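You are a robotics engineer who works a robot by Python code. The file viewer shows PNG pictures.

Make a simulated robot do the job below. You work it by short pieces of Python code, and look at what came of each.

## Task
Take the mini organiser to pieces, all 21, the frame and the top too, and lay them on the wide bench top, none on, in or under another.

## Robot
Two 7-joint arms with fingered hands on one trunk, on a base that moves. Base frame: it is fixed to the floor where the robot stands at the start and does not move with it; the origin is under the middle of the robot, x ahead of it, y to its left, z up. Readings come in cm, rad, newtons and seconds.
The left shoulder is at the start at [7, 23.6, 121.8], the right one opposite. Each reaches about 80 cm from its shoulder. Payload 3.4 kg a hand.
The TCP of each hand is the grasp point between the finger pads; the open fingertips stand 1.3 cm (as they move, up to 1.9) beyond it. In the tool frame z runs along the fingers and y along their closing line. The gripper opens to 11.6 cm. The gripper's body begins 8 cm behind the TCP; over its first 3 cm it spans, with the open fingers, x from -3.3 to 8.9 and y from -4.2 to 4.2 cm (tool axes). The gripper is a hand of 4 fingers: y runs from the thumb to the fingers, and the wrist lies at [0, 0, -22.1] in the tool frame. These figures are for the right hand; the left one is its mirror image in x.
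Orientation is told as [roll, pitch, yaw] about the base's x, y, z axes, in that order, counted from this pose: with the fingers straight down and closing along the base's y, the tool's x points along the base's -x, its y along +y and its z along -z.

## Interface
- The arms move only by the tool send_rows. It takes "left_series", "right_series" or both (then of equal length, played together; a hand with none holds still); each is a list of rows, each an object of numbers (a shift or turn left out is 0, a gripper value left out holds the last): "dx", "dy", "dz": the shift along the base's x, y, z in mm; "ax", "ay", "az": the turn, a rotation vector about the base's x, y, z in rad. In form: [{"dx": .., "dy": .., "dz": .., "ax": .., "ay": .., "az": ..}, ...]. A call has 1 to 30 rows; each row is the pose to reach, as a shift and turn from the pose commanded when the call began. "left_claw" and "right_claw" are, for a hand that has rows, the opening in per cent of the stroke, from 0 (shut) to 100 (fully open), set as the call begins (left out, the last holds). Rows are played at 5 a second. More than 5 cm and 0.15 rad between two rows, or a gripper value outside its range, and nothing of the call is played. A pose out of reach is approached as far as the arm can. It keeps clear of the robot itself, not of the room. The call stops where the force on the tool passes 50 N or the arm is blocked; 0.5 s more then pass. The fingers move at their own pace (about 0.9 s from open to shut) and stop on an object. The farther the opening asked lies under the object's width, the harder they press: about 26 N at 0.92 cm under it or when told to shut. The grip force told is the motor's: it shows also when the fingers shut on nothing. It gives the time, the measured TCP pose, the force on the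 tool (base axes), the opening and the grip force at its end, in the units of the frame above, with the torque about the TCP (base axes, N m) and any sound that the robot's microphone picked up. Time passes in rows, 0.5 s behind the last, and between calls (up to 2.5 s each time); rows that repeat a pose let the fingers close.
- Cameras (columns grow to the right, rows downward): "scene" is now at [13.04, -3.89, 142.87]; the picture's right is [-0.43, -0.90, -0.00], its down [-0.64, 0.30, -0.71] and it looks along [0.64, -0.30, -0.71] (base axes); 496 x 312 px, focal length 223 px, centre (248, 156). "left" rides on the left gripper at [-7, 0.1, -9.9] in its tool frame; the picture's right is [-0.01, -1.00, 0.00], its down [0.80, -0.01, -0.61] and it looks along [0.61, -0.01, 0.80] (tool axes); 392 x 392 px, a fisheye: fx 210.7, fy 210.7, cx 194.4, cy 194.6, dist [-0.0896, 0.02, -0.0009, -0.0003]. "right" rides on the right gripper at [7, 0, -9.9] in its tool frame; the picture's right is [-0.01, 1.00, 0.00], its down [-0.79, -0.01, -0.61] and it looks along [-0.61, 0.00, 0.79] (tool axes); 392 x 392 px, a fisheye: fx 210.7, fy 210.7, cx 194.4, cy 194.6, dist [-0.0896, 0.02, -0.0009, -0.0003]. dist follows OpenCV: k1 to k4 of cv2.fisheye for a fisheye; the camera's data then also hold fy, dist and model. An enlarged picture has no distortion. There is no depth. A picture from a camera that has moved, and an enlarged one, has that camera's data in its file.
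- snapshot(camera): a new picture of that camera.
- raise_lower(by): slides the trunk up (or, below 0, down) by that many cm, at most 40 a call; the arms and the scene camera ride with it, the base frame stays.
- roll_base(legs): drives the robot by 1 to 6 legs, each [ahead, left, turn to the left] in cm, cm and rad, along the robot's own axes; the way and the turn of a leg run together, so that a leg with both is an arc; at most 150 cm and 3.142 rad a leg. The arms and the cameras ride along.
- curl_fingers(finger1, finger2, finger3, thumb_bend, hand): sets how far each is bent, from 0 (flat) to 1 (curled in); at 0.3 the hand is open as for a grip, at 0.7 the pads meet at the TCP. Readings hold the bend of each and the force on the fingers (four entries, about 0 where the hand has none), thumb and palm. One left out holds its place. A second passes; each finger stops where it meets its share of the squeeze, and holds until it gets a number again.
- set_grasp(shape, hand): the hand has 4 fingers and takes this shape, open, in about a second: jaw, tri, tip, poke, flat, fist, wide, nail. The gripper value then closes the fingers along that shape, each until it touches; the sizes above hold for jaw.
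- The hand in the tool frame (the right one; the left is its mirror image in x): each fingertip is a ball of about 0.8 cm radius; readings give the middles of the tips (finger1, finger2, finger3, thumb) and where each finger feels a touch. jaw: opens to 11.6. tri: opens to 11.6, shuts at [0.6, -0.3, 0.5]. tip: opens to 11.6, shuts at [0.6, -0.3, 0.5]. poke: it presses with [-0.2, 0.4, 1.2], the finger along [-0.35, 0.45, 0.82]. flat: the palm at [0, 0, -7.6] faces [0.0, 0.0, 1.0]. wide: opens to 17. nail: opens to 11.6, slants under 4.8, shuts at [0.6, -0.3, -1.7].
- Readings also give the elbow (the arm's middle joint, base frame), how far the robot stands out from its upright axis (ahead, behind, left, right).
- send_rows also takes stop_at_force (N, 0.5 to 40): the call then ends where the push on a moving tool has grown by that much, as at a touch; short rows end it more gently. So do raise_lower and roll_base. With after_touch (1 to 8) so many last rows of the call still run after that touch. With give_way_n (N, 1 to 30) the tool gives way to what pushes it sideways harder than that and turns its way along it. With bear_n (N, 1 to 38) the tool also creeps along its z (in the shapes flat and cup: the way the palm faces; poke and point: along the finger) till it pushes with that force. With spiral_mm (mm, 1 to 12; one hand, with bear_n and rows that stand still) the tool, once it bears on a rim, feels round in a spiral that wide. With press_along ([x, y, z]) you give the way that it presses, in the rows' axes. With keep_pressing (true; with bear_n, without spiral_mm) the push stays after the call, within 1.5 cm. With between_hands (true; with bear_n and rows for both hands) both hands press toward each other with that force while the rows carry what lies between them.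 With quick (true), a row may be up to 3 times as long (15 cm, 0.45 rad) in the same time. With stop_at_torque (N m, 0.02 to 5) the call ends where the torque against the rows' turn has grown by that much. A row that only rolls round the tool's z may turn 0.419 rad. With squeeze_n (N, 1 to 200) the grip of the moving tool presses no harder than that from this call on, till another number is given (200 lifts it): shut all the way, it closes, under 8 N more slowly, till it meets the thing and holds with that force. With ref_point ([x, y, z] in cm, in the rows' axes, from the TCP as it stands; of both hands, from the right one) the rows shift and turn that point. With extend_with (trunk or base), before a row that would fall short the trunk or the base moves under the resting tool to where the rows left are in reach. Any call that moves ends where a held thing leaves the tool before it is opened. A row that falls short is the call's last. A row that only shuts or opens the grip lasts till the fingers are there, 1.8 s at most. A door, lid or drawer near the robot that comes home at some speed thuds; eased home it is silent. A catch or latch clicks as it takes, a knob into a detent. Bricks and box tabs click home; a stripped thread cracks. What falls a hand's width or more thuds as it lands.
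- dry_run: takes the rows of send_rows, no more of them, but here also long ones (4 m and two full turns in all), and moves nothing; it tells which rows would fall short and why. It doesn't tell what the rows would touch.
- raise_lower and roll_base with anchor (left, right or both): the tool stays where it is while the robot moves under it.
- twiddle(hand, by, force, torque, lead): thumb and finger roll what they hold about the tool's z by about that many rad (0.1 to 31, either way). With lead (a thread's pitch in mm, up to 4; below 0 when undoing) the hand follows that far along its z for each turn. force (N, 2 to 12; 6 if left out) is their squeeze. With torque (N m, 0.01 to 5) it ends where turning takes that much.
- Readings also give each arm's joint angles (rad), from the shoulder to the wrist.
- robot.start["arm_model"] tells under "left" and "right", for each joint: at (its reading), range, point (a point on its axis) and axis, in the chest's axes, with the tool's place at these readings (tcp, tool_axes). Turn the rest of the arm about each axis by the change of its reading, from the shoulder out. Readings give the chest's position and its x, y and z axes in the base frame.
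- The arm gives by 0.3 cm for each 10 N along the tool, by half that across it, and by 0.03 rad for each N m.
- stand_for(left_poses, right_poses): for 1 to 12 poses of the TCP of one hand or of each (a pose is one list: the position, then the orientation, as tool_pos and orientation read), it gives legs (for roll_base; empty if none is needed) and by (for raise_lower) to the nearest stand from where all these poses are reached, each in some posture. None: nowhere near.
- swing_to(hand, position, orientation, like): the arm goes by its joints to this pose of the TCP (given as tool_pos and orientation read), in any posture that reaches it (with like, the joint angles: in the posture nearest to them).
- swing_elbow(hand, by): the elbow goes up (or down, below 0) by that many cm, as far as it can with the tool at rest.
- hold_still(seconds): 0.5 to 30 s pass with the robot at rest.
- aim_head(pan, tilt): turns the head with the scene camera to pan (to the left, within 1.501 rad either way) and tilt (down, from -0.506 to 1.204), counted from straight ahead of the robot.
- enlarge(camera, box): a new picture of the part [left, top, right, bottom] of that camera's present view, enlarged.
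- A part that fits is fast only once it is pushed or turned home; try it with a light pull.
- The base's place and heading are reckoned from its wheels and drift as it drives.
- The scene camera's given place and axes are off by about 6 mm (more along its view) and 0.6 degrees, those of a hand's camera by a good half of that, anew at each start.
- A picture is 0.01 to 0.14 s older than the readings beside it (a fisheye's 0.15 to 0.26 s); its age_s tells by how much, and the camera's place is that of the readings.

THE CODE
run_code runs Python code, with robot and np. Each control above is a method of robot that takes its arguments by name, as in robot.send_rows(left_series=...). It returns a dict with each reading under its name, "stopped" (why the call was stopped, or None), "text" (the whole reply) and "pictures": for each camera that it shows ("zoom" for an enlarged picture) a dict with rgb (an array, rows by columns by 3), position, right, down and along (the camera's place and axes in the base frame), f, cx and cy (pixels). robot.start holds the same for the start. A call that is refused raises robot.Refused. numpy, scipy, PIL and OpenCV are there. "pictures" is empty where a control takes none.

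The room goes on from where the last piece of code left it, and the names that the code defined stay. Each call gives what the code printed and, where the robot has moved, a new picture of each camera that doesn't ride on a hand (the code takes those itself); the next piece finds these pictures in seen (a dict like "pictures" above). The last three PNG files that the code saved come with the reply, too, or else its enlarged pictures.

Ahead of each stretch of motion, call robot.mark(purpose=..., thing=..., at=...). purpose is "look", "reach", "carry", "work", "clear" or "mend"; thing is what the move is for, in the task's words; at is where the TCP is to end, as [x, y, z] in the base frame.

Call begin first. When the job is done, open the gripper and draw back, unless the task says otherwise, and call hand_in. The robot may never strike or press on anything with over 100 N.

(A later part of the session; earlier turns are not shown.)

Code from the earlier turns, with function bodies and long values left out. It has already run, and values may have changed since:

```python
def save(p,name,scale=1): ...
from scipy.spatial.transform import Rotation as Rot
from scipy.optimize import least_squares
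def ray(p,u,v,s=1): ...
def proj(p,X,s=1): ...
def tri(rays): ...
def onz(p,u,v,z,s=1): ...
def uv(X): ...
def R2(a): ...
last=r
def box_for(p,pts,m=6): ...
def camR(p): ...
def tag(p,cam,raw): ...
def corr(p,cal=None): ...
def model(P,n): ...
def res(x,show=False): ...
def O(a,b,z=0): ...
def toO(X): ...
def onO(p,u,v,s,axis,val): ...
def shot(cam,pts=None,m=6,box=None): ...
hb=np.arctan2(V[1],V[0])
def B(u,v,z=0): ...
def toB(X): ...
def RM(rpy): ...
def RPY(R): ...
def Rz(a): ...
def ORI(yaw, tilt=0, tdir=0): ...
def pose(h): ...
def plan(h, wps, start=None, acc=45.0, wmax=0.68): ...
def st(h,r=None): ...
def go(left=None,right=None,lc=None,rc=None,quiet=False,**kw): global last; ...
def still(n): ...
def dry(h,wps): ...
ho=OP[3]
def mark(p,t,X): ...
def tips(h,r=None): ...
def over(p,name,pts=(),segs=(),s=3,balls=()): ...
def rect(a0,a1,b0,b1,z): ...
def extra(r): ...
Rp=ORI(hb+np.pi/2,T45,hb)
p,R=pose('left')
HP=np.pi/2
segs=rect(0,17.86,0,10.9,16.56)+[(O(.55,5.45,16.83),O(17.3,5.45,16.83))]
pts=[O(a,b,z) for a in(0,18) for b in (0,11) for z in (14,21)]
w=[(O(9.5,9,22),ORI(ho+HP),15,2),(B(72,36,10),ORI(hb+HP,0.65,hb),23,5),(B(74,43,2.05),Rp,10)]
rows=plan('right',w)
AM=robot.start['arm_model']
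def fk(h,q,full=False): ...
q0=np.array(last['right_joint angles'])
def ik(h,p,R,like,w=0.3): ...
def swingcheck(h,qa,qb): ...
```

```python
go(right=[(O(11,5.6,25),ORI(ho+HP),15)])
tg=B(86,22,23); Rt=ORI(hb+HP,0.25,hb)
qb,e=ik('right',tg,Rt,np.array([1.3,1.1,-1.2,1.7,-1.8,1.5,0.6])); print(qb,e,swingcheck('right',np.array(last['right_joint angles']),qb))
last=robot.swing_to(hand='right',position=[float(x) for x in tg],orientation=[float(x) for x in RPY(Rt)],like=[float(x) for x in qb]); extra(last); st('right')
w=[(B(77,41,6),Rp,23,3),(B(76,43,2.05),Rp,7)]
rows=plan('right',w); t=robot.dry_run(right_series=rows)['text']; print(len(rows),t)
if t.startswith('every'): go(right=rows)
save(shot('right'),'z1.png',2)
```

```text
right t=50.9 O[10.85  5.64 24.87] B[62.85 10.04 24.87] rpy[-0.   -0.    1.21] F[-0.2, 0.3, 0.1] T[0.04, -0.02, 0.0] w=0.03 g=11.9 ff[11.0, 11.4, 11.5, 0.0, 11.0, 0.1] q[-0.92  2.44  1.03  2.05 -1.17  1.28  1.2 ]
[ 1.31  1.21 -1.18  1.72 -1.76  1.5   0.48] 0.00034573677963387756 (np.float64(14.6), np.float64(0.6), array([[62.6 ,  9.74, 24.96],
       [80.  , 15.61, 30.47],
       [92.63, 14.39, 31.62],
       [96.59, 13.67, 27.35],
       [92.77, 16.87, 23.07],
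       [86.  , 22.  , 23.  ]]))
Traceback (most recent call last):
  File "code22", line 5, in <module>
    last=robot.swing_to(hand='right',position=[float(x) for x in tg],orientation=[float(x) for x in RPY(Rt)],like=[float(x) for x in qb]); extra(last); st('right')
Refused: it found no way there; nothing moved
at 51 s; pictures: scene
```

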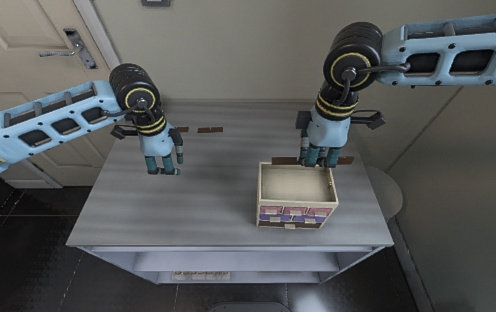

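```python
q0=np.array(last['right_joint angles'])
def sw2(h,qa,qb):
    P=[fk(h,qa+(qb-qa)*s,True) for s in np.linspace(0,1,11)]
    return 'tilt',np.array([np.arccos(-p[1][2,2]) for p in P]).max().round(2),'elbow u',max(toB(p[2][3])[0] for p in P).round(1),'wrist u',max(toB(p[2][5])[0] for p in P).round(1)
print(sw2('right',q0,qb))
out=[]
for u in (74,80,86,92,98):
  for v in (0,8,16,24):
    for z in (22,30):
      for like in ([1.3,1.2,-1.2,1.8,-1.7,1.6,0.6],[0.4,1.2,-0.3,1.8,-1.7,1.6,0.6]):
        qq,e=ik('right',B(u,v,z),ORI(hb+HP),np.array(like))
        if e<0.1 and qq[1]<1.45:
            s_=swingcheck('right',q0,qq); out.append((s_[0],s_[1],u,v,z,qq,sw2('right',q0,qq)))
for o in sorted(out,key=lambda o:o[0])[:25]: print(*o)
```

```text
('tilt', np.float64(0.29), 'elbow u', np.float64(100.3), 'wrist u', np.float64(95.7))
code23:5: RuntimeWarning: invalid value encountered in arccos
  return 'tilt',np.array([np.arccos(-p[1][2,2]) for p in P]).max().round(2),'elbow u',max(toB(p[2][3])[0] for p in P).round(1),'wrist u',max(toB(p[2][5])[0] for p in P).round(1)
5.3 0.0 86 8 30 [ 0.98  1.39 -0.6   2.03 -1.49  1.96  0.6 ] ('tilt', np.float64(nan), 'elbow u', np.float64(100.3), 'wrist u', np.float64(89.6))
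7.5 0.0 86 8 22 [ 0.41  1.39 -0.27  2.09 -1.64  1.78  0.57] ('tilt', np.float64(nan), 'elbow u', np.float64(100.2), 'wrist u', np.float64(88.0))
8.2 0.0 92 8 22 [ 0.05  1.29  0.18  1.97 -1.75  1.89  0.35] ('tilt', np.float64(nan), 'elbow u', np.float64(100.3), 'wrist u', np.float64(92.0))
8.2 0.0 98 16 30 [ 1.47  1.27 -1.13  1.4  -1.66  1.91  0.11] ('tilt', np.float64(nan), 'elbow u', np.float64(100.3), 'wrist u', np.float64(103.1))
8.2 0.0 98 16 30 [ 1.32  1.25 -0.93  1.4  -1.72  1.96  0.1 ] ('tilt', np.float64(nan), 'elbow u', np.float64(100.3), 'wrist u', np.float64(102.7))
8.9 0.0 80 8 30 [ 1.21  1.27 -0.84  2.1  -1.46  1.96  0.81] ('tilt', np.float64(nan), 'elbow u', np.float64(100.3), 'wrist u', np.float64(88.2))
9.3 0.0 92 16 30 [ 1.46  1.25 -1.12  1.57 -1.61  1.91  0.31] ('tilt', np.float64(nan), 'elbow u', np.float64(100.3), 'wrist u', np.float64(99.3))
9.3 0.0 92 16 30 [ 1.33  1.22 -0.95  1.57 -1.66  1.96  0.31] ('tilt', np.float64(nan), 'elbow u', np.float64(100.3), 'wrist u', np.float64(98.9))
9.4 0.0 80 8 30 [ 1.44  1.32 -1.09  2.1  -1.41  1.89  0.8 ] ('tilt', np.float64(nan), 'elbow u', np.float64(100.3), 'wrist u', np.float64(89.0))
9.8 0.0 80 8 22 [ 0.59  1.17 -0.4   2.16 -1.74  1.94  0.76] ('tilt', np.float64(nan), 'elbow u', np.float64(100.3), 'wrist u', np.float64(86.6))
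10.2 0.0 74 0 30 [ 1.14  1.27 -0.7   2.43 -1.29  1.96  1.16] ('tilt', np.float64(nan), 'elbow u', np.float64(100.2), 'wrist u', np.float64(82.5))
10.3 0.0 98 8 22 [-0.01  1.24  0.32  1.81 -1.84  1.94  0.13] ('tilt', np.float64(nan), 'elbow u', np.float64(100.3), 'wrist u', np.float64(98.0))
11.1 0.2 92 16 22 [ 1.31  1.3  -1.19  1.63 -1.63  1.7   0.31] ('tilt', np.float64(nan), 'elbow u', np.float64(100.3), 'wrist u', np.float64(98.6))
11.2 0.0 74 0 30 [ 1.48  1.34 -1.06  2.43 -1.25  1.86  1.13] ('tilt', np.float64(nan), 'elbow u', np.float64(100.2), 'wrist u', np.float64(83.7))
11.2 0.0 92 16 22 [ 0.76  1.12 -0.46  1.63 -1.89  1.93  0.27] ('tilt', np.float64(nan), 'elbow u', np.float64(100.2), 'wrist u', np.float64(97.4))
11.4 0.0 86 16 30 [ 1.46  1.18 -1.13  1.68 -1.57  1.91  0.5 ] ('tilt', np.float64(nan), 'elbow u', np.float64(100.2), 'wrist u', np.float64(96.1))
11.4 0.0 86 16 30 [ 1.36  1.15 -0.99  1.68 -1.62  1.96  0.5 ] ('tilt', np.float64(nan), 'elbow u', np.float64(100.2), 'wrist u', np.float64(95.9))
11.4 0.2 98 16 22 [ 1.31  1.33 -1.19  1.46 -1.64  1.69  0.12] ('tilt', np.float64(nan), 'elbow u', np.float64(100.3), 'wrist u', np.float64(102.4))
11.5 0.0 80 8 22 [ 1.29  1.37 -1.2   2.16 -1.56  1.68  0.78] ('tilt', np.float64(nan), 'elbow u', np.float64(100.3), 'wrist u', np.float64(88.6))
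12.1 0.0 98 16 22 [ 0.78  1.17 -0.44  1.46 -1.91  1.89  0.08] ('tilt', np.float64(nan), 'elbow u', np.float64(100.2), 'wrist u', np.float64(101.7))
12.7 0.4 86 16 22 [ 1.31  1.23 -1.2   1.74 -1.63  1.71  0.49] ('tilt', np.float64(nan), 'elbow u', np.float64(100.3), 'wrist u', np.float64(95.4))
12.9 0.2 86 16 22 [ 0.81  1.04 -0.53  1.74 -1.88  1.96  0.45] ('tilt', np.float64(nan), 'elbow u', np.float64(100.2), 'wrist u', np.float64(94.7))
13.2 0.0 74 8 30 [ 1.48  1.14 -1.12  2.13 -1.41  1.89  1.01] ('tilt', np.float64(nan), 'elbow u', np.float64(100.2), 'wrist u', np.float64(88.0))
13.2 0.0 74 8 30 [ 1.34  1.11 -0.97  2.13 -1.45  1.96  1.02] ('tilt', np.float64(nan), 'elbow u', np.float64(100.2), 'wrist u', np.float64(87.7))
14.3 0.0 80 16 30 [ 1.48  1.07 -1.15  1.76 -1.55  1.91  0.68] ('tilt', np.float64(nan), 'elbow u', np.float64(100.3), 'wrist u', np.float64(94.3))
at 51 s; pictures: none, as the robot has not moved
```

```python
done=False
for (u,v,z,tl,like) in [(88,14,26,0.15,[1.1,1.3,-0.9,1.8,-1.6,1.7,0.5]),(86,8,26,0.1,[0.8,1.35,-0.5,2.0,-1.55,1.8,0.58]),(86,8,22,0.0,[0.4,1.39,-0.27,2.09,-1.64,1.78,0.57]),(92,8,22,0.1,[0.05,1.3,0.18,1.97,-1.75,1.85,0.35])]:
    tg=B(u,v,z); Rt=ORI(hb+HP,tl,hb); qb,e=ik('right',tg,Rt,np.array(like)); print(qb,swingcheck('right',q0,qb)[:2])
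    try:
        last=robot.swing_to(hand='right',position=[float(x) for x in tg],orientation=[float(x) for x in RPY(Rt)],like=[float(x) for x in qb]); extra(last); st('right'); done=True; break
    except robot.Refused as ex: print(ex)
if done:
    w=[(B(77,41,6),Rp,23,3),(B(76,43,2.05),Rp,7)]
    rows=plan('right',w); t=robot.dry_run(right_series=rows)['text']; print(len(rows),t)
```

```text
[ 1.1   1.41 -0.88  1.92 -1.63  1.68  0.48] (np.float64(8.1), np.float64(0.0))
it found no way there; nothing moved
[ 0.75  1.57 -0.55  2.15 -1.51  1.65  0.58] (np.float64(5.6), np.float64(0.0))
 right t=54.3 O[34.04  4.69 25.97] B[85.98  8.06 25.97] rpy[-0.1   0.    1.26] F[0.3, -0.1, -0.7] T[-0.06, 0.01, -0.03] w=0.04 g=12.1 ff[10.8, 11.2, 11.2, 0.0, 10.8, 0.0] q[ 0.51  1.57 -0.3   2.16 -1.51  1.66  0.59]
16 every row is in reach
right fingertips at the last pose, as now bent (base frame): [[82.3, -81.5, 81.1], [83.5, -77.9, 81.1], [84.4, -78.2, 82.0], [83.2, -81.8, 82.0]]
at 54 s; pictures: scene
```

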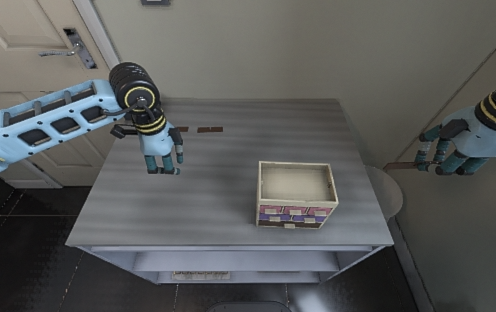

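```python
go(right=rows)
print([toB(t) for t in tips('right')],toB(np.array(last['right_elbow'])))
save(shot('right'),'z1.png',2)
pts=[B(u,v,z) for u in(64,89) for v in (36,50) for z in (0,4)]
save(shot('scene',pts),'z2.png',2)
```

```text
right t=58.8 O[22.46 39.17  1.98] B[75.96 43.01  1.98] rpy[-0.78 -0.    1.25] F[0.1, 0.5, -0.2] T[0.02, -0.02, 0.01] w=0.06 g=11.7 ff[10.9, 11.0, 11.0, 0.0, 10.7, 0.0] q[ 0.87  0.33 -0.79  0.71 -2.62  0.6   0.36]
[array([77.85, 42.82,  1.19]), array([73.99, 42.78,  1.24]), array([74.05, 43.72,  2.1 ]), array([77.91, 43.81,  2.19])] [80.1  -2.   26.41]
at 59 s; pictures: scene, z1.png, z2.png
```

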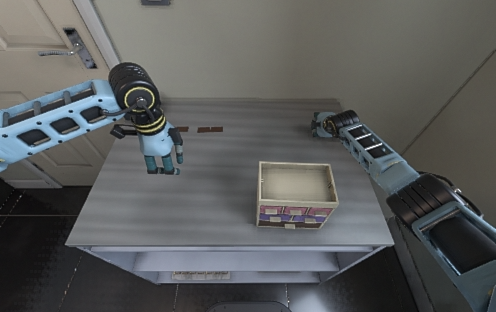

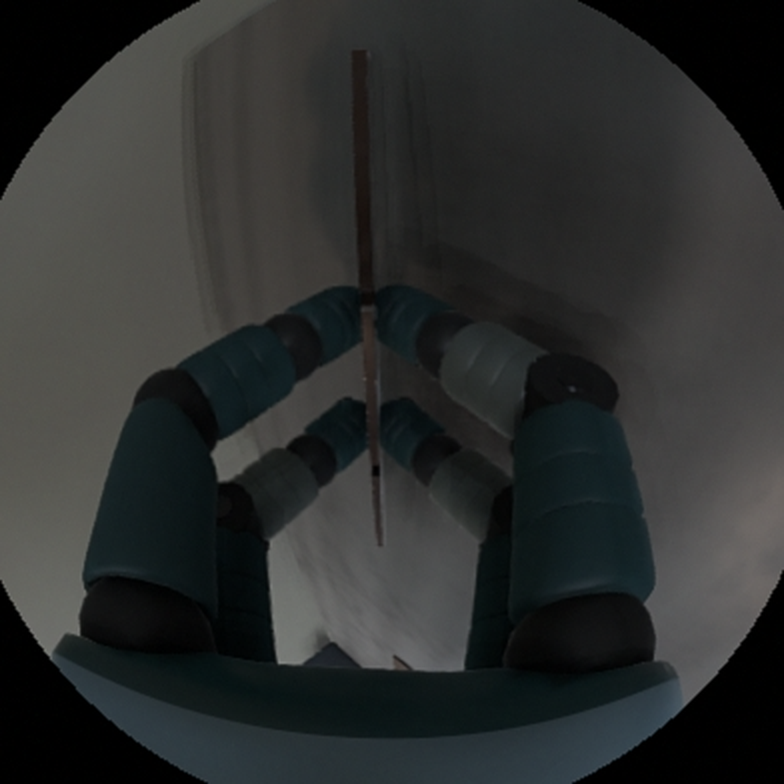

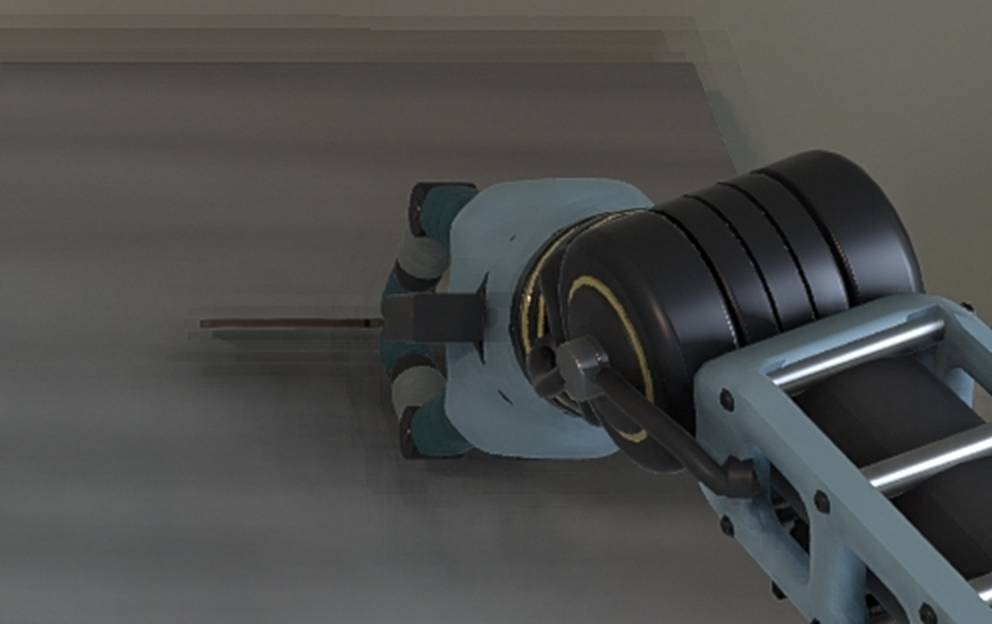

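```python
p,R=pose('right')
mark('clear','long divider of the top',B(76,38,7))
w=[(p+[0,0,0.15]-R[:,2]*1.5,None,2.5),(p-R[:,2]*7,None,12,3),(B(72,28,24),ORI(ho+HP,0.3,hb),23,8),(O(9.1,5.35,31),ORI(ho+HP),23)]
rows=plan('right',w); t=robot.dry_run(right_series=rows)['text']; print(len(rows),t)
mark('clear','long divider of the top',O(9.1,5.35,31))
go(right=rows,rc=14)
mark('reach','top tray',O(9.1,5.35,15.9))
last=robot.set_grasp(shape='wide',hand='right'); extra(last)
last=robot.raise_lower(by=-11); extra(last); st('right'); st('left')
print(last['right_fingertips'])
segs=rect(0,17.86,0,10.9,16.56)
pts=[O(a,b,z) for a in(0,18) for b in (-3,14) for z in (16,20)]
over(shot('right',pts),'z1.png',segs=segs,balls=tips('right'),s=2.5)
pts=[O(a,b,z) for a in(0,18) for b in (-3,14) for z in (0,20)]
over(shot('scene',pts),'z2.png',segs=segs,balls=tips('right'),s=2.5)
```

```text
17 every row is in reach
right fingertips at the last pose, as now bent (base frame): [[54.9, -56.9, 110.5], [56.2, -53.3, 110.5], [57.4, -53.8, 110.5], [56.1, -57.4, 110.5]]
 right t=62.7 O[ 9.21  5.25 31.16] B[61.2   9.72 31.16] rpy[-0.    0.01  1.21] F[0.1, -0.4, -0.2] T[-0.02, 0.01, 0.01] w=1.52 g=0.1 ff[0.0, 0.0, 0.0, 0.0, 0.0, 0.0] q[ 1.55  0.66 -1.18  1.97 -1.44  1.93  1.37]
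 right t=65.4 O[ 9.3   5.35 20.37] B[61.29  9.83 20.37] rpy[-0.    0.    1.21] F[-0.8, 0.3, -0.6] T[-0.02, -0.02, 0.0] w=17.01 g=0.1 ff[0.0, 0.0, 0.0, 0.0, 0.0, 0.1] q[ 1.58  0.67 -1.2   1.96 -1.42  1.92  1.37]
 left t=65.4 O[-22.14   8.     6.08] B[30.01 13.88  6.08] rpy[-0.01  0.    1.21] F[-0.3, -0.4, 0.1] T[0.0, 0.0, -0.02] w=1.58 g=0.0 ff[0.0, 0.0, 0.0, 0.0, 0.0, 0.0] q[ 1.35  0.92 -1.39  1.94 -1.7   1.62  0.96]
[[2.04, 9.53, -1.4], [-1.82, 9.37, -1.27], [-1.93, -9.35, -1.28], [1.85, -9.41, -1.39]]
at 65 s; pictures: scene, z1.png, z2.png
```

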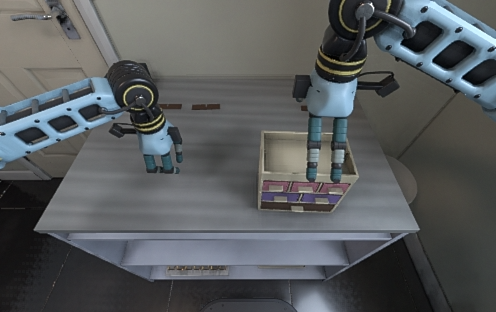

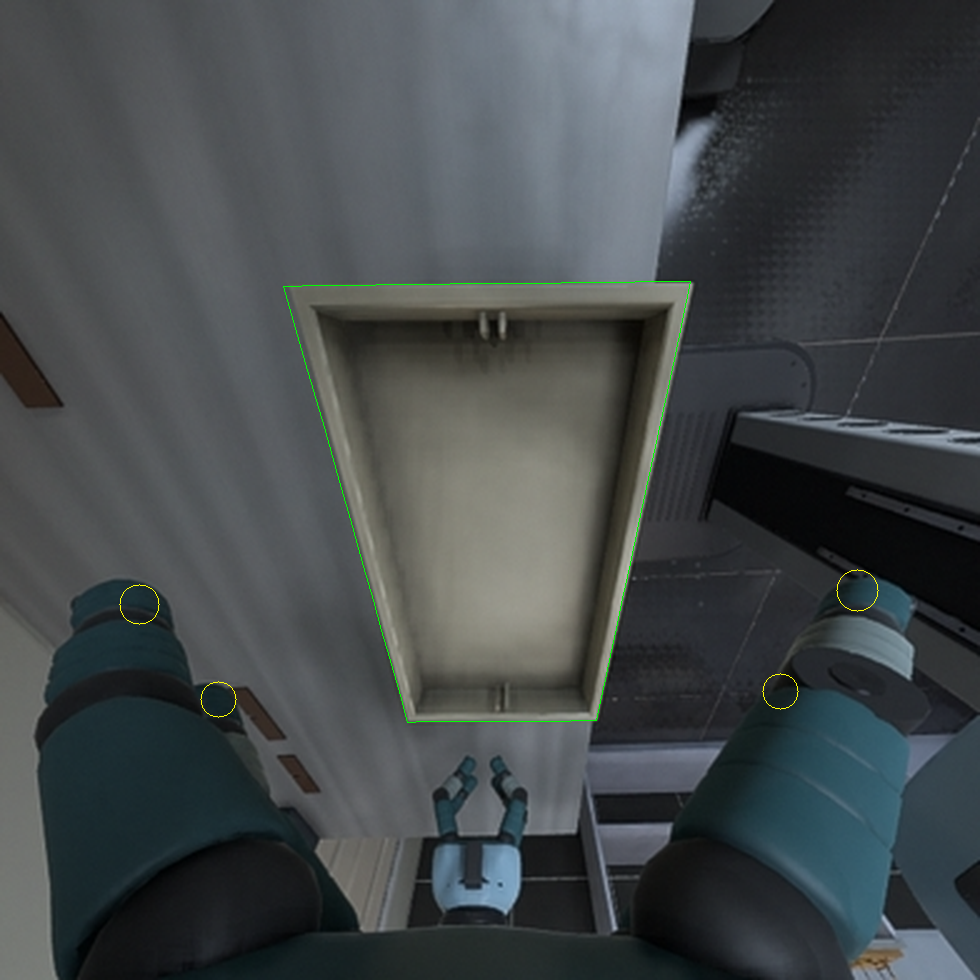

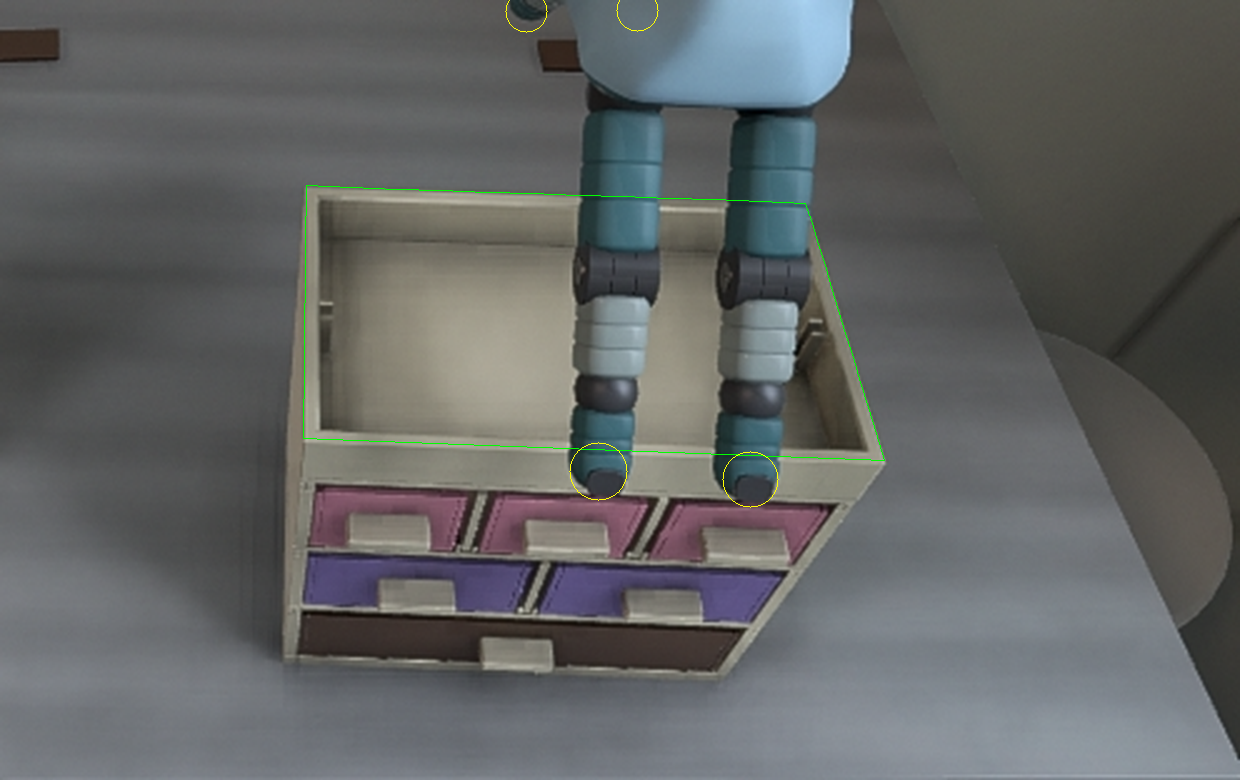

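```python
go(right=[(O(8.93,5.45,15.9),ORI(ho+HP),4)],rc=75,stop_at_force=5)
print([toO(t) for t in tips('right')])
go(right=still(2),rc=0,squeeze_n=12)
print([toO(t) for t in tips('right')])
mark('carry','top tray',B(78,30.5,2))
go(right=[(O(8.93,5.45,17.4),ORI(ho+HP),1.5)],stop_at_force=4)
last=robot.hold_still(seconds=0.5); extra(last)
pts=[O(a,b,z) for a in(0,18) for b in (-1,11) for z in (0,19)]
save(shot('scene',pts),'z1.png',2.5); save(shot('left',pts),'z2.png',2)
```

```text
right t=68.3 O[ 8.87  5.29 15.72] B[60.86  9.78 15.72] rpy[-0.   -0.    1.21] F[0.5, 0.6, 0.0] T[0.0, 0.0, 0.01] w=12.87 g=0.1 ff[0.1, 0.0, 0.0, 0.1, 0.1, 0.0] q[ 1.58  0.71 -1.36  2.01 -1.48  1.76  1.35]
[array([10.79, -1.86, 15.64]), array([ 7.  , -1.86, 15.65]), array([ 6.98, 12.4 , 15.59]), array([10.8 , 12.53, 15.62])]
  >> None ['left_mean force: [0.1, -0.02, -0.1]', 'right_mean force: [-0.45, 0.2, 0.41]']
 right t=70.1 O[ 8.92  5.28 15.68] B[60.91  9.77 15.68] rpy[-0.   -0.    1.21] F[-2.0, 0.1, 0.8] T[0.01, -0.03, 0.01] w=11.0 g=11.3 ff[13.7, 11.8, 11.3, 0.1, 12.5, 0.0] q[ 1.58  0.72 -1.36  2.01 -1.48  1.75  1.35]
[array([10.85, -0.79, 15.23]), array([ 7.06, -0.82, 15.16]), array([ 6.99, 11.43, 15.13]), array([10.78, 11.51, 15.11])]
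  >> stopped in row 3 (right hand): the force on the tool changed by as much as was asked; the commanded pose now lies on the row's line, as far along as the tool got ["stopped in row 3 (right hand): the force on the tool changed by as much as was asked; the commanded pose now lies on the row's line, as far along as the tool got"]
 right t=71.2 O[ 8.86  5.44 15.73] B[60.86  9.94 15.73] rpy[-0.   -0.01  1.21] F[0.1, -0.2, 0.0] T[0.0, -0.04, -0.02] w=10.99 g=12.0 ff[13.5, 11.0, 12.0, 0.0, 13.3, 0.1] q[ 1.58  0.72 -1.36  2.01 -1.48  1.75  1.35]
  >> None ['left_mean force: [-0.21, -0.13, -0.1]', 'right_mean force: [0.59, -0.58, 0.2]']
at 72 s; pictures: scene, z1.png, z2.png
```

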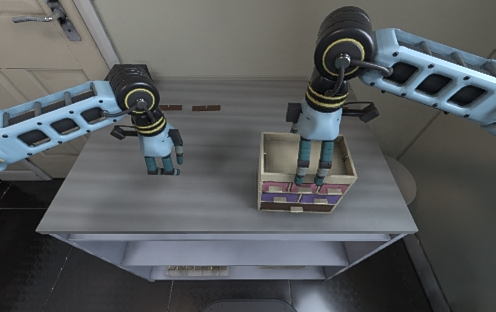

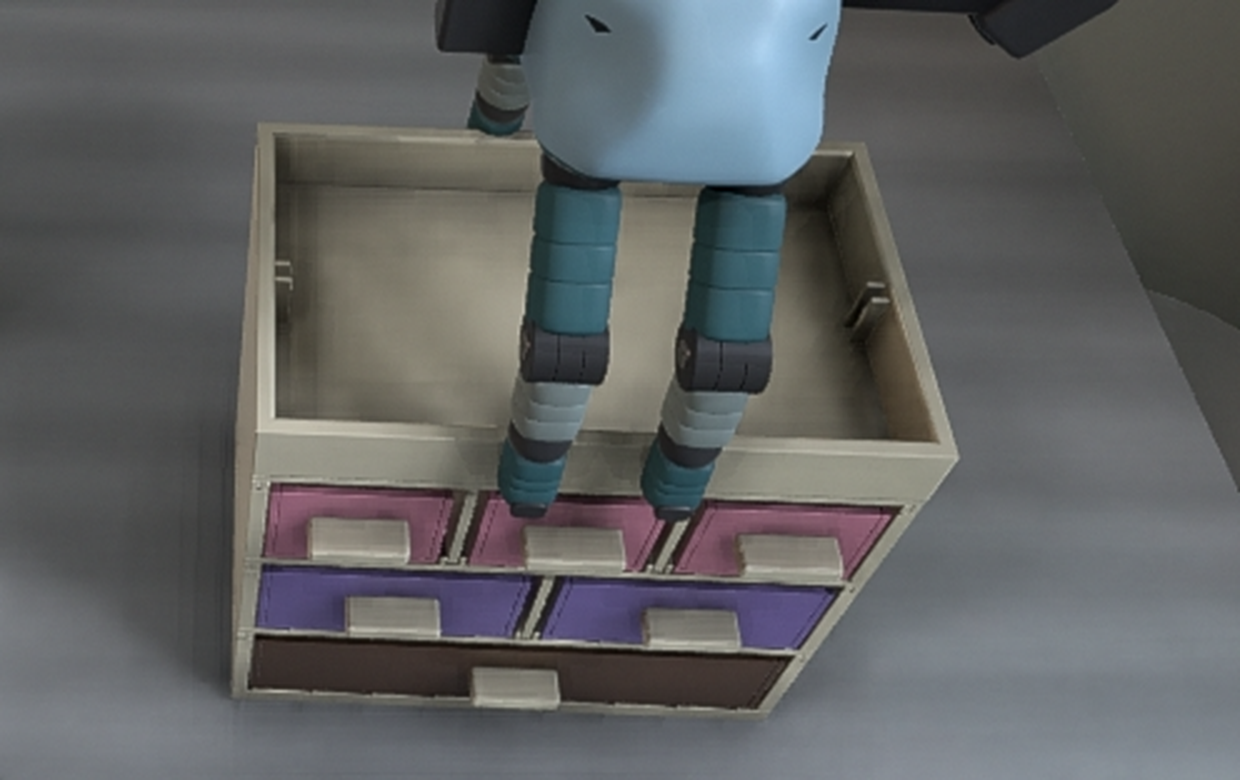

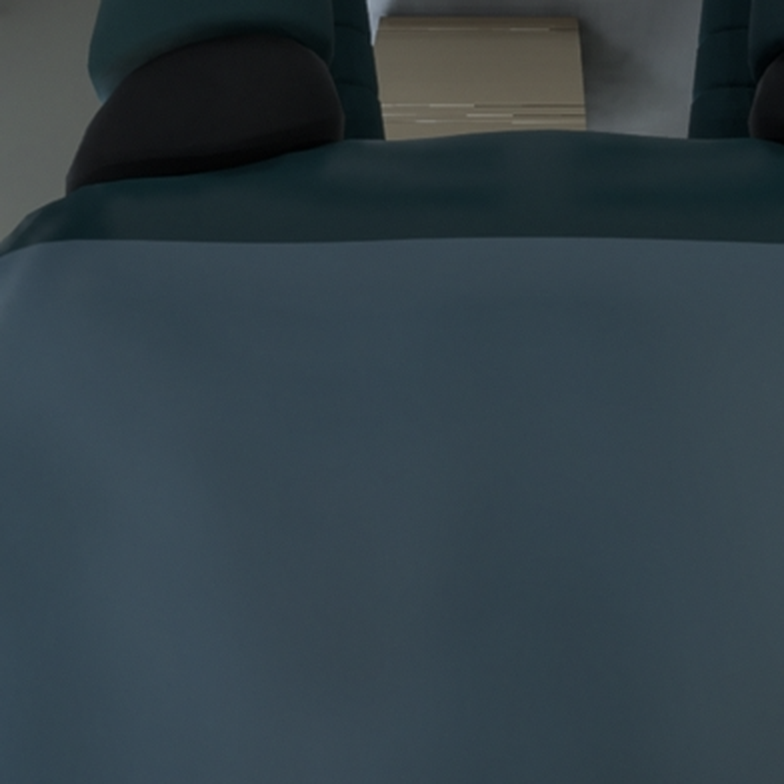

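```python
def zoomat(cam,X,half,name,s=2.5):
    raw=shot(cam); u,v=proj(corr(raw),X)[0]
    p=shot(cam,box=[int(u-half),int(v-half*0.63),int(u+half),int(v+half*0.63)]); print(p['f']); save(p,name,s); return p
za=zoomat('scene',O(0.5,0,11.7),20,'z1.png')
zb=zoomat('scene',O(17.4,0,11.7),20,'z2.png')
zc=zoomat('left',O(0,5.4,3),22,'z3.png')
```

```text
2761.7
2672.6
1462.3
at 72 s; pictures: z1.png, z2.png, z3.png
```

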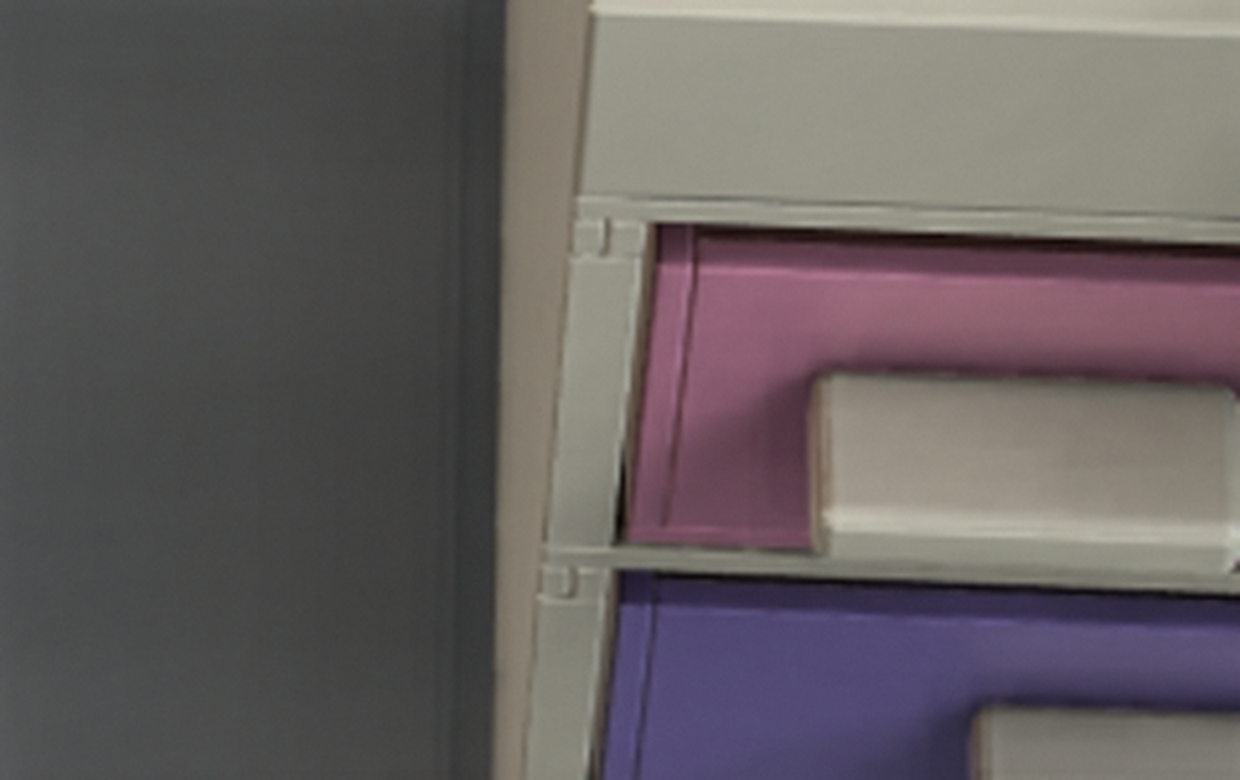

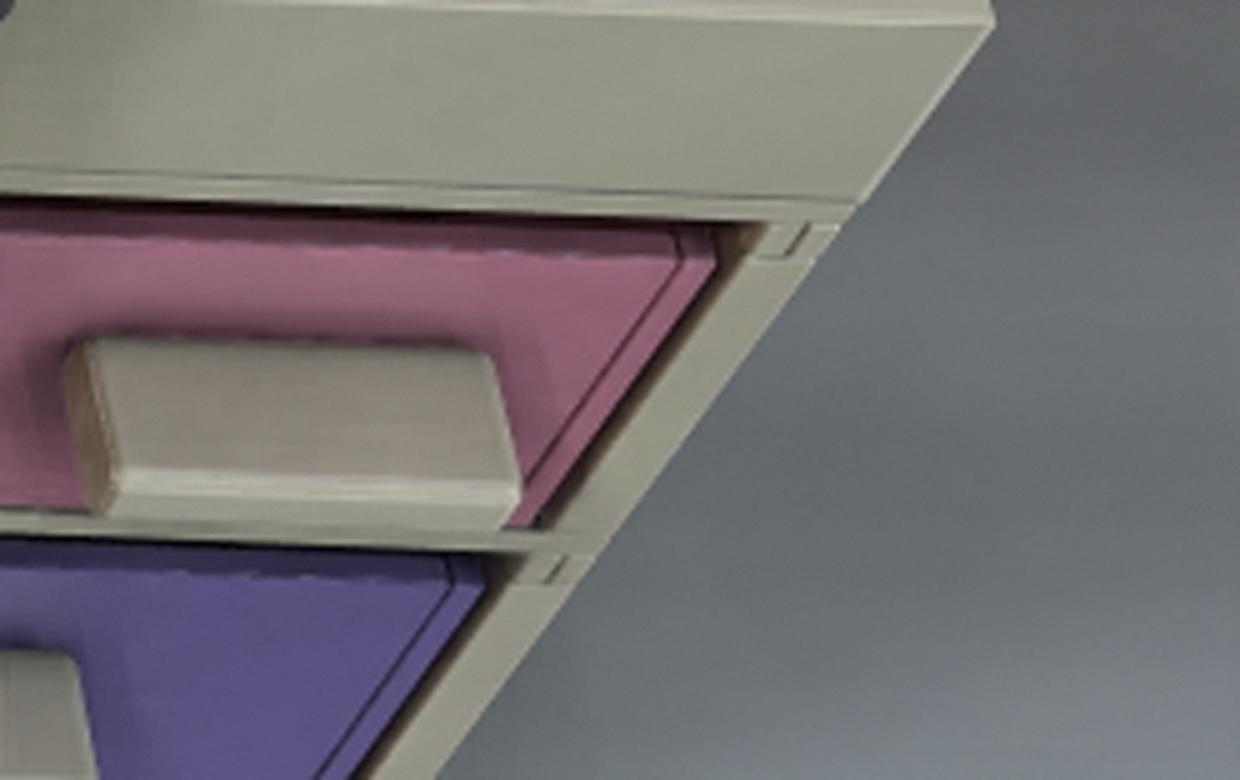

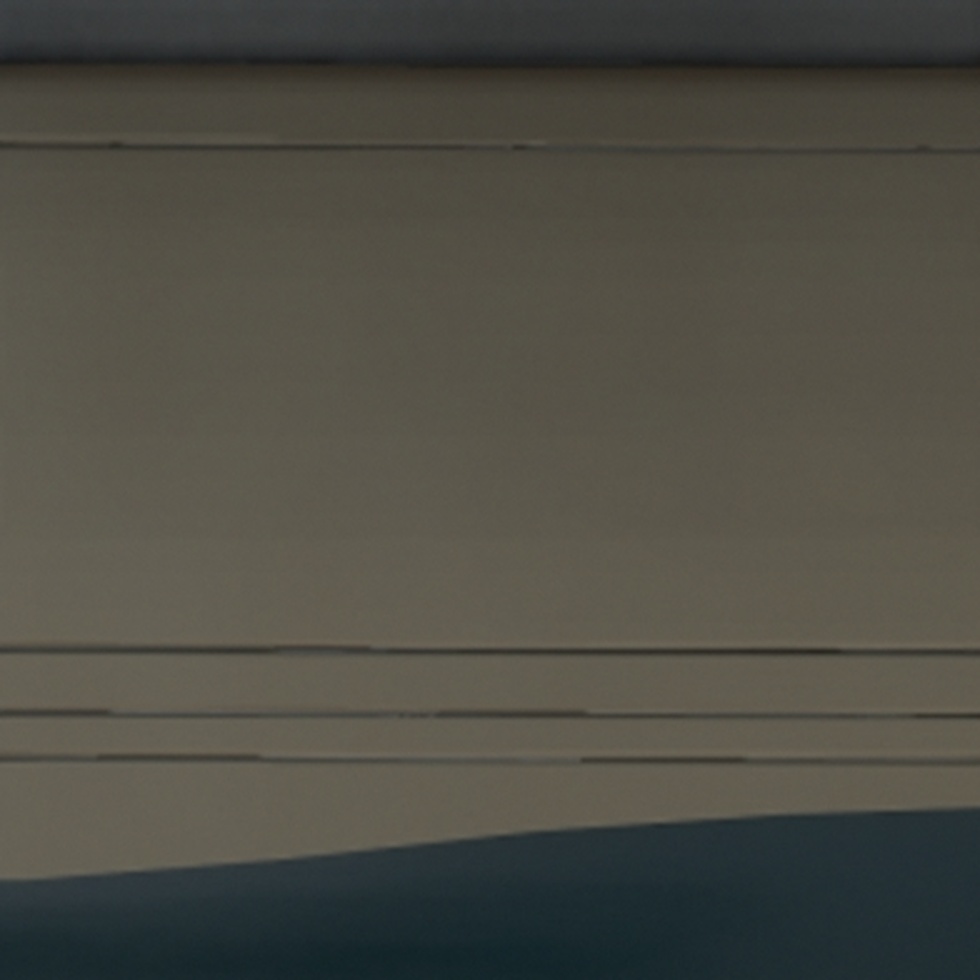

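```python
go(right=[(O(8.9,5.44,16.75),ORI(ho+HP),1.0)]+[(O(8.9,5.44,16.76),None,0.02)],stop_at_force=12)
pts=[O(a,b,z) for a in(0,18) for b in (-1,11) for z in (0,19)]
save(shot('scene',pts),'z1.png',2.5); zc=zoomat('left',O(0,5.4,3),40,'z2.png',2)
```

```text
>> None ['left_mean force: [-0.2, 0.08, -0.03]', 'right_mean force: [-0.09, 0.12, -4.14]', 'heard: pop']
 right t=74.0 O[ 8.96  5.44 17.08] B[60.96  9.93 17.08] rpy[0.   0.01 1.21] F[0.0, -0.1, -0.7] T[0.02, -0.01, 0.01] w=10.99 g=11.8 ff[13.5, 11.5, 12.0, 0.1, 13.0, 0.1] q[ 1.6   0.7  -1.35  1.99 -1.45  1.78  1.35]
841.3
at 74 s; pictures: scene, z1.png, z2.png
```

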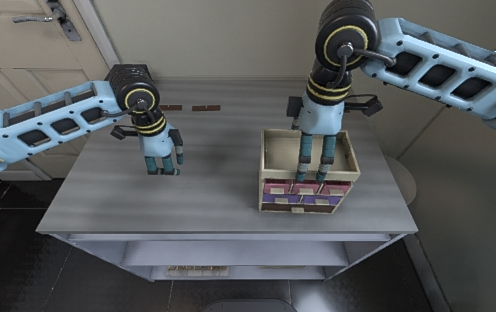

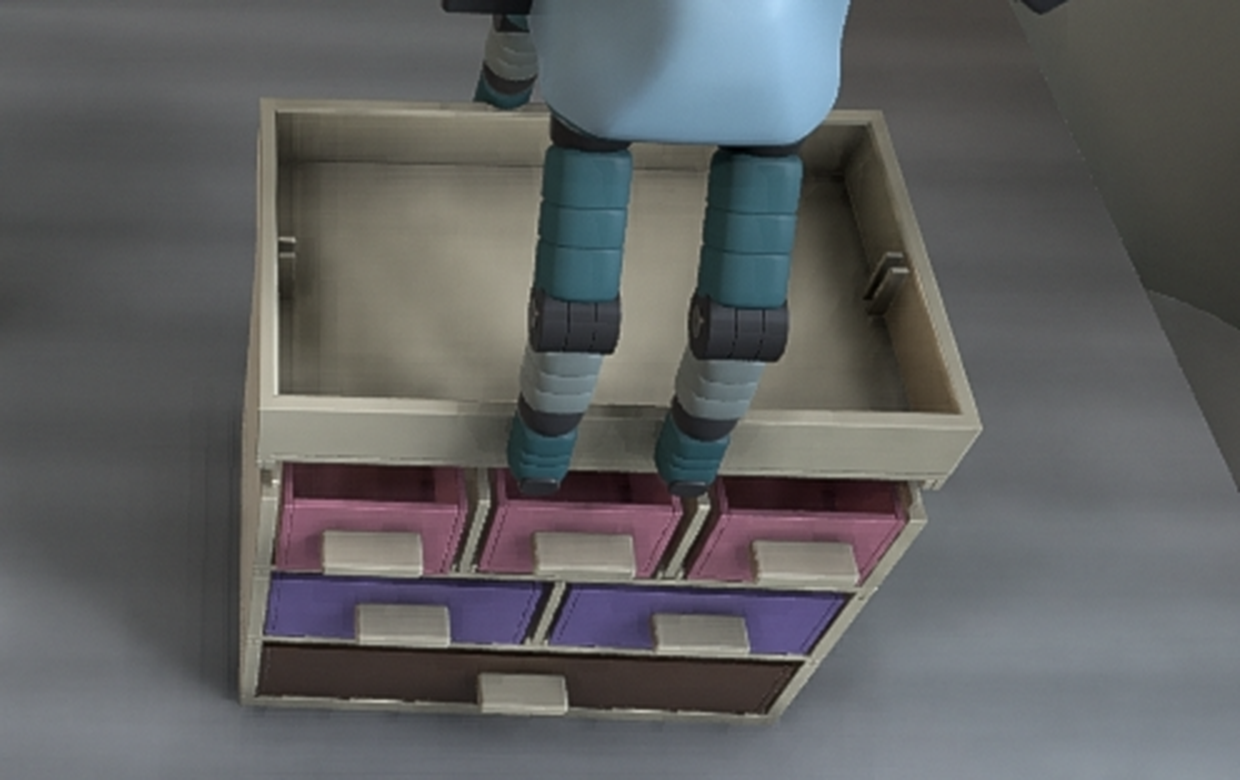

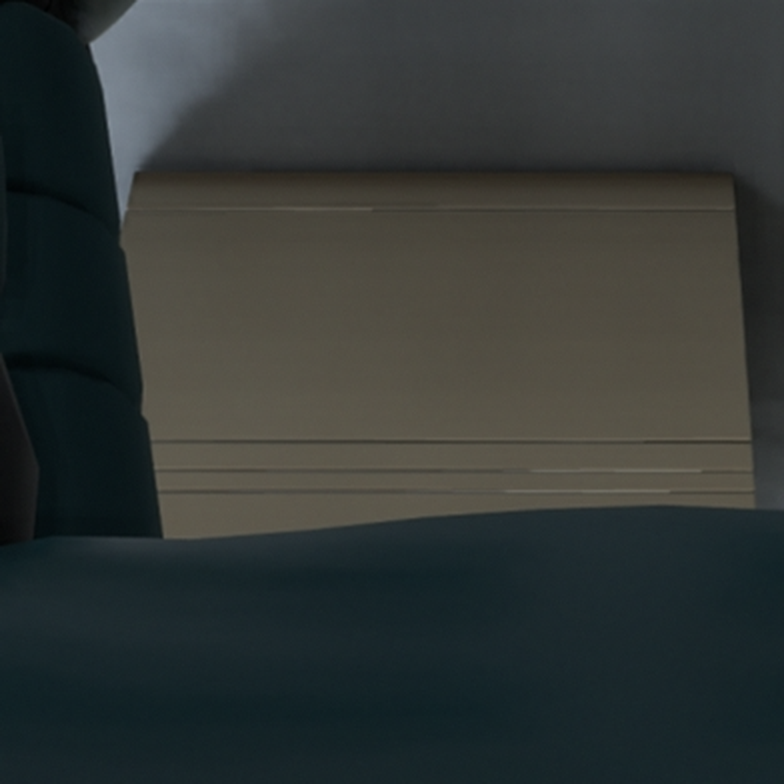

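```python
RV=ORI(hb+HP)
w=[(O(9,5.6,20),ORI(ho+HP),10,1.5),(B(76,28,17),RV,23,5),(B(78,30.5,7),RV,20,2),(B(78,30.5,2.8),RV,8)]
rows=plan('right',w); t=robot.dry_run(right_series=rows)['text']; print(len(rows),t)
if t.startswith('every'):
    go(right=rows)
    go(right=[(B(78,30.5,1.4),RV,1.2)],stop_at_force=2.5)
pts=[O(a,b,z) for a in(0,18) for b in (-1,11) for z in (0,15)]
S3=shot('scene',pts); over(S3,'z1.png',segs=rect(0,17.86,0,10.9,14.05)+rect(0,17.86,0,10.9,0)[:1],s=3)
save(shot('right'),'z2.png',2)
```

```text
14 every row is in reach
right fingertips at the last pose, as now bent (base frame): [[64.2, -77.6, 81.8], [65.4, -74.0, 81.8], [77.1, -77.8, 81.7], [75.9, -81.4, 81.7]]
 right t=77.6 O[25.04 26.65  2.5 ] B[77.97 30.4   2.5 ] rpy[ 0.   -0.    1.26] F[-1.1, 0.2, -1.9] T[0.07, -0.02, 0.01] w=11.0 g=11.6 ff[13.2, 10.6, 11.0, 0.0, 12.6, 0.1] q[ 1.42  0.58 -1.5   0.92 -1.66  1.49  0.35]
  >> stopped in row 5 (right hand): the force on the tool changed by as much as was asked; the commanded pose now lies on the row's line, as far along as the tool got ["stopped in row 5 (right hand): the force on the tool changed by as much as was asked; the commanded pose now lies on the row's line, as far along as the tool got"]
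 right t=79.1 O[25.03 26.66  1.93] B[77.96 30.4   1.93] rpy[ 0.   -0.01  1.26] F[0.5, -0.3, -0.4] T[0.02, -0.07, 0.02] w=11.01 g=12.2 ff[13.1, 10.6, 11.4, 0.1, 12.9, 0.0] q[ 1.41  0.57 -1.5   0.91 -1.66  1.47  0.34]
at 79 s; pictures: scene, z1.png, z2.png
```

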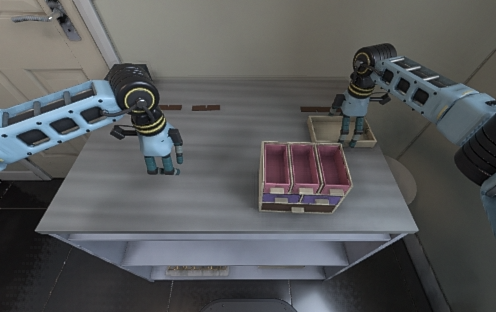

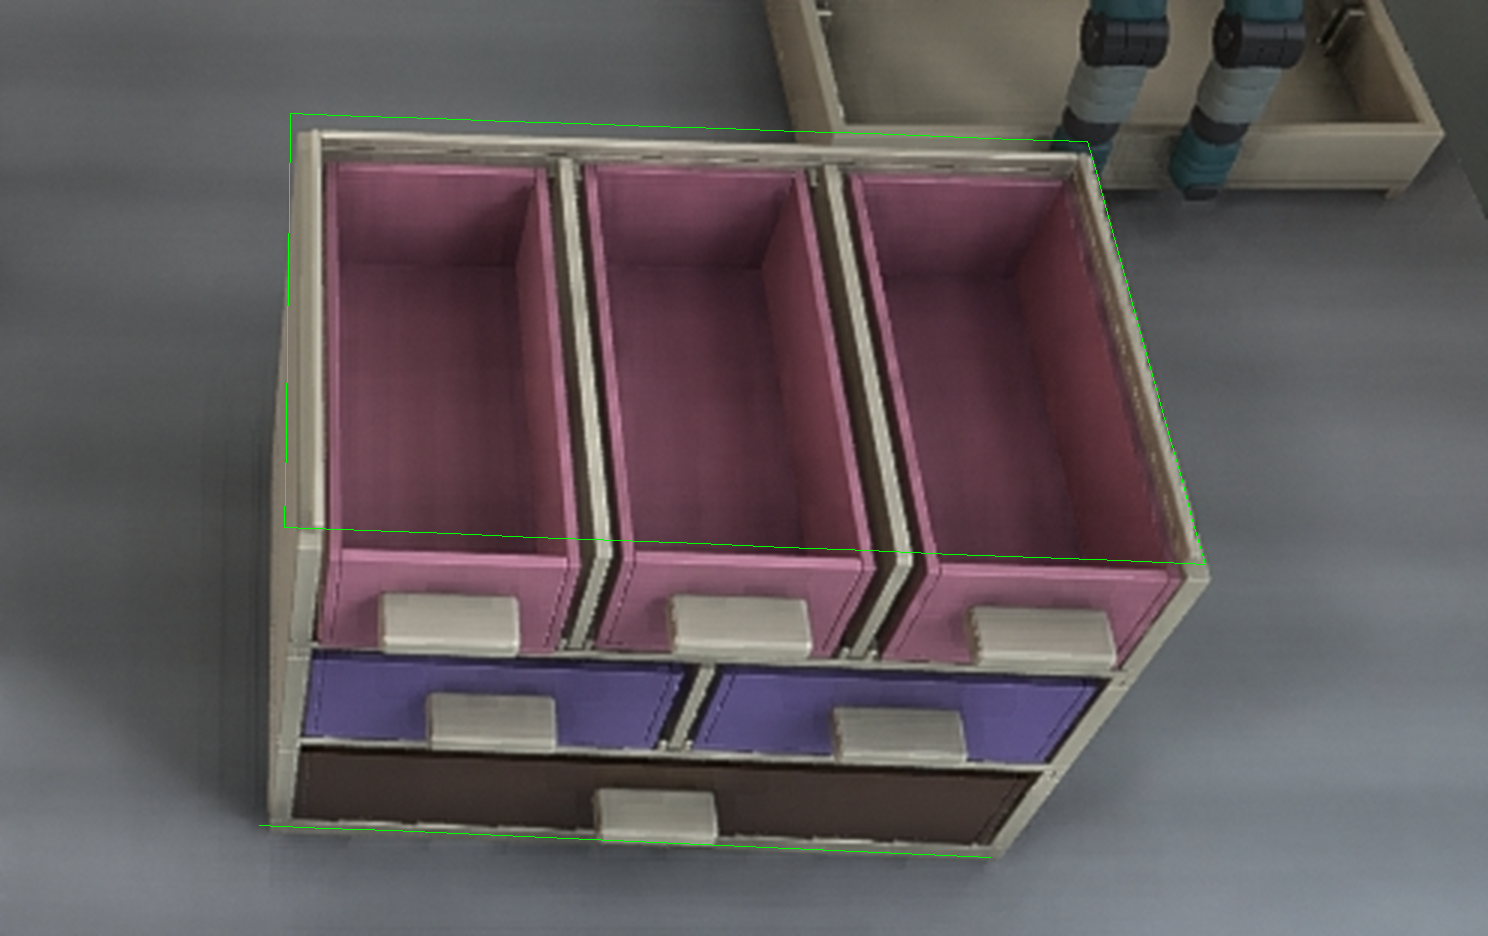

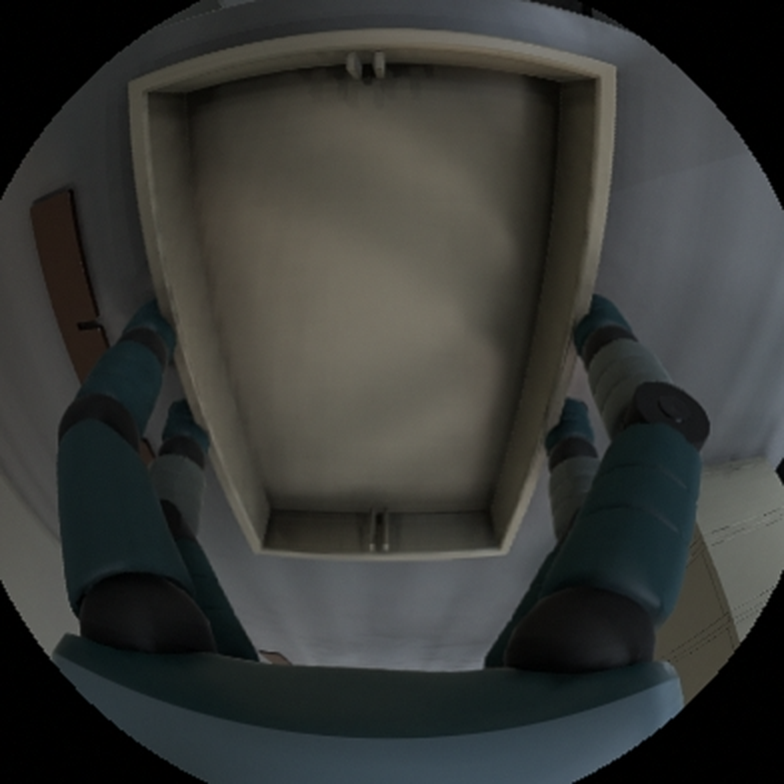

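```python
p,R=pose('right')
mark('clear','top tray',B(84,12,17))
go(right=still(1),rc=74,quiet=True)
go(right=[(p+[0,0,8],None,15,4),(B(84,12,17),ORI(ho+HP),20)])
mark('reach','pink drawer',O(3.2,0.1,13.2))
last=robot.set_grasp(shape='tip',hand='left'); extra(last)
print(last['left_fingertips'],last['left_bend'])
pts=[B(u,v,z) for u in(22,38) for v in (4,24) for z in (4,18)]
save(shot('scene',pts),'z1.png',2); save(shot('left'),'z2.png',2)
pts=[O(a,b,z) for a in(0,18) for b in (-1,11) for z in (8,15)]
R4=shot('right',pts); over(R4,'z3.png',segs=rect(0,17.86,0,10.9,14.05),s=3)
```

```text
>> None ['left_mean force: [-0.11, -0.13, 0.01]', 'right_mean force: [0.1, 0.04, 0.02]']
 right t=82.6 O[31.88  8.67 16.92] B[84.   12.13 16.92] rpy[-0.01  0.    1.21] F[-0.2, 0.6, -0.8] T[-0.04, -0.01, 0.04] w=12.29 g=0.0 ff[0.1, 0.1, 0.0, 0.0, 0.0, 0.0] q[ 1.59  1.31 -1.34  1.93 -1.49  1.8   0.67]
[[-1.91, 6.41, 0.55], [1.82, 6.43, 0.61], [1.95, -6.36, 0.64], [-1.89, -6.46, 0.45]] [0.31, 0.31, 0.31, 0.3]
at 84 s; pictures: scene, z1.png, z2.png, z3.png
```

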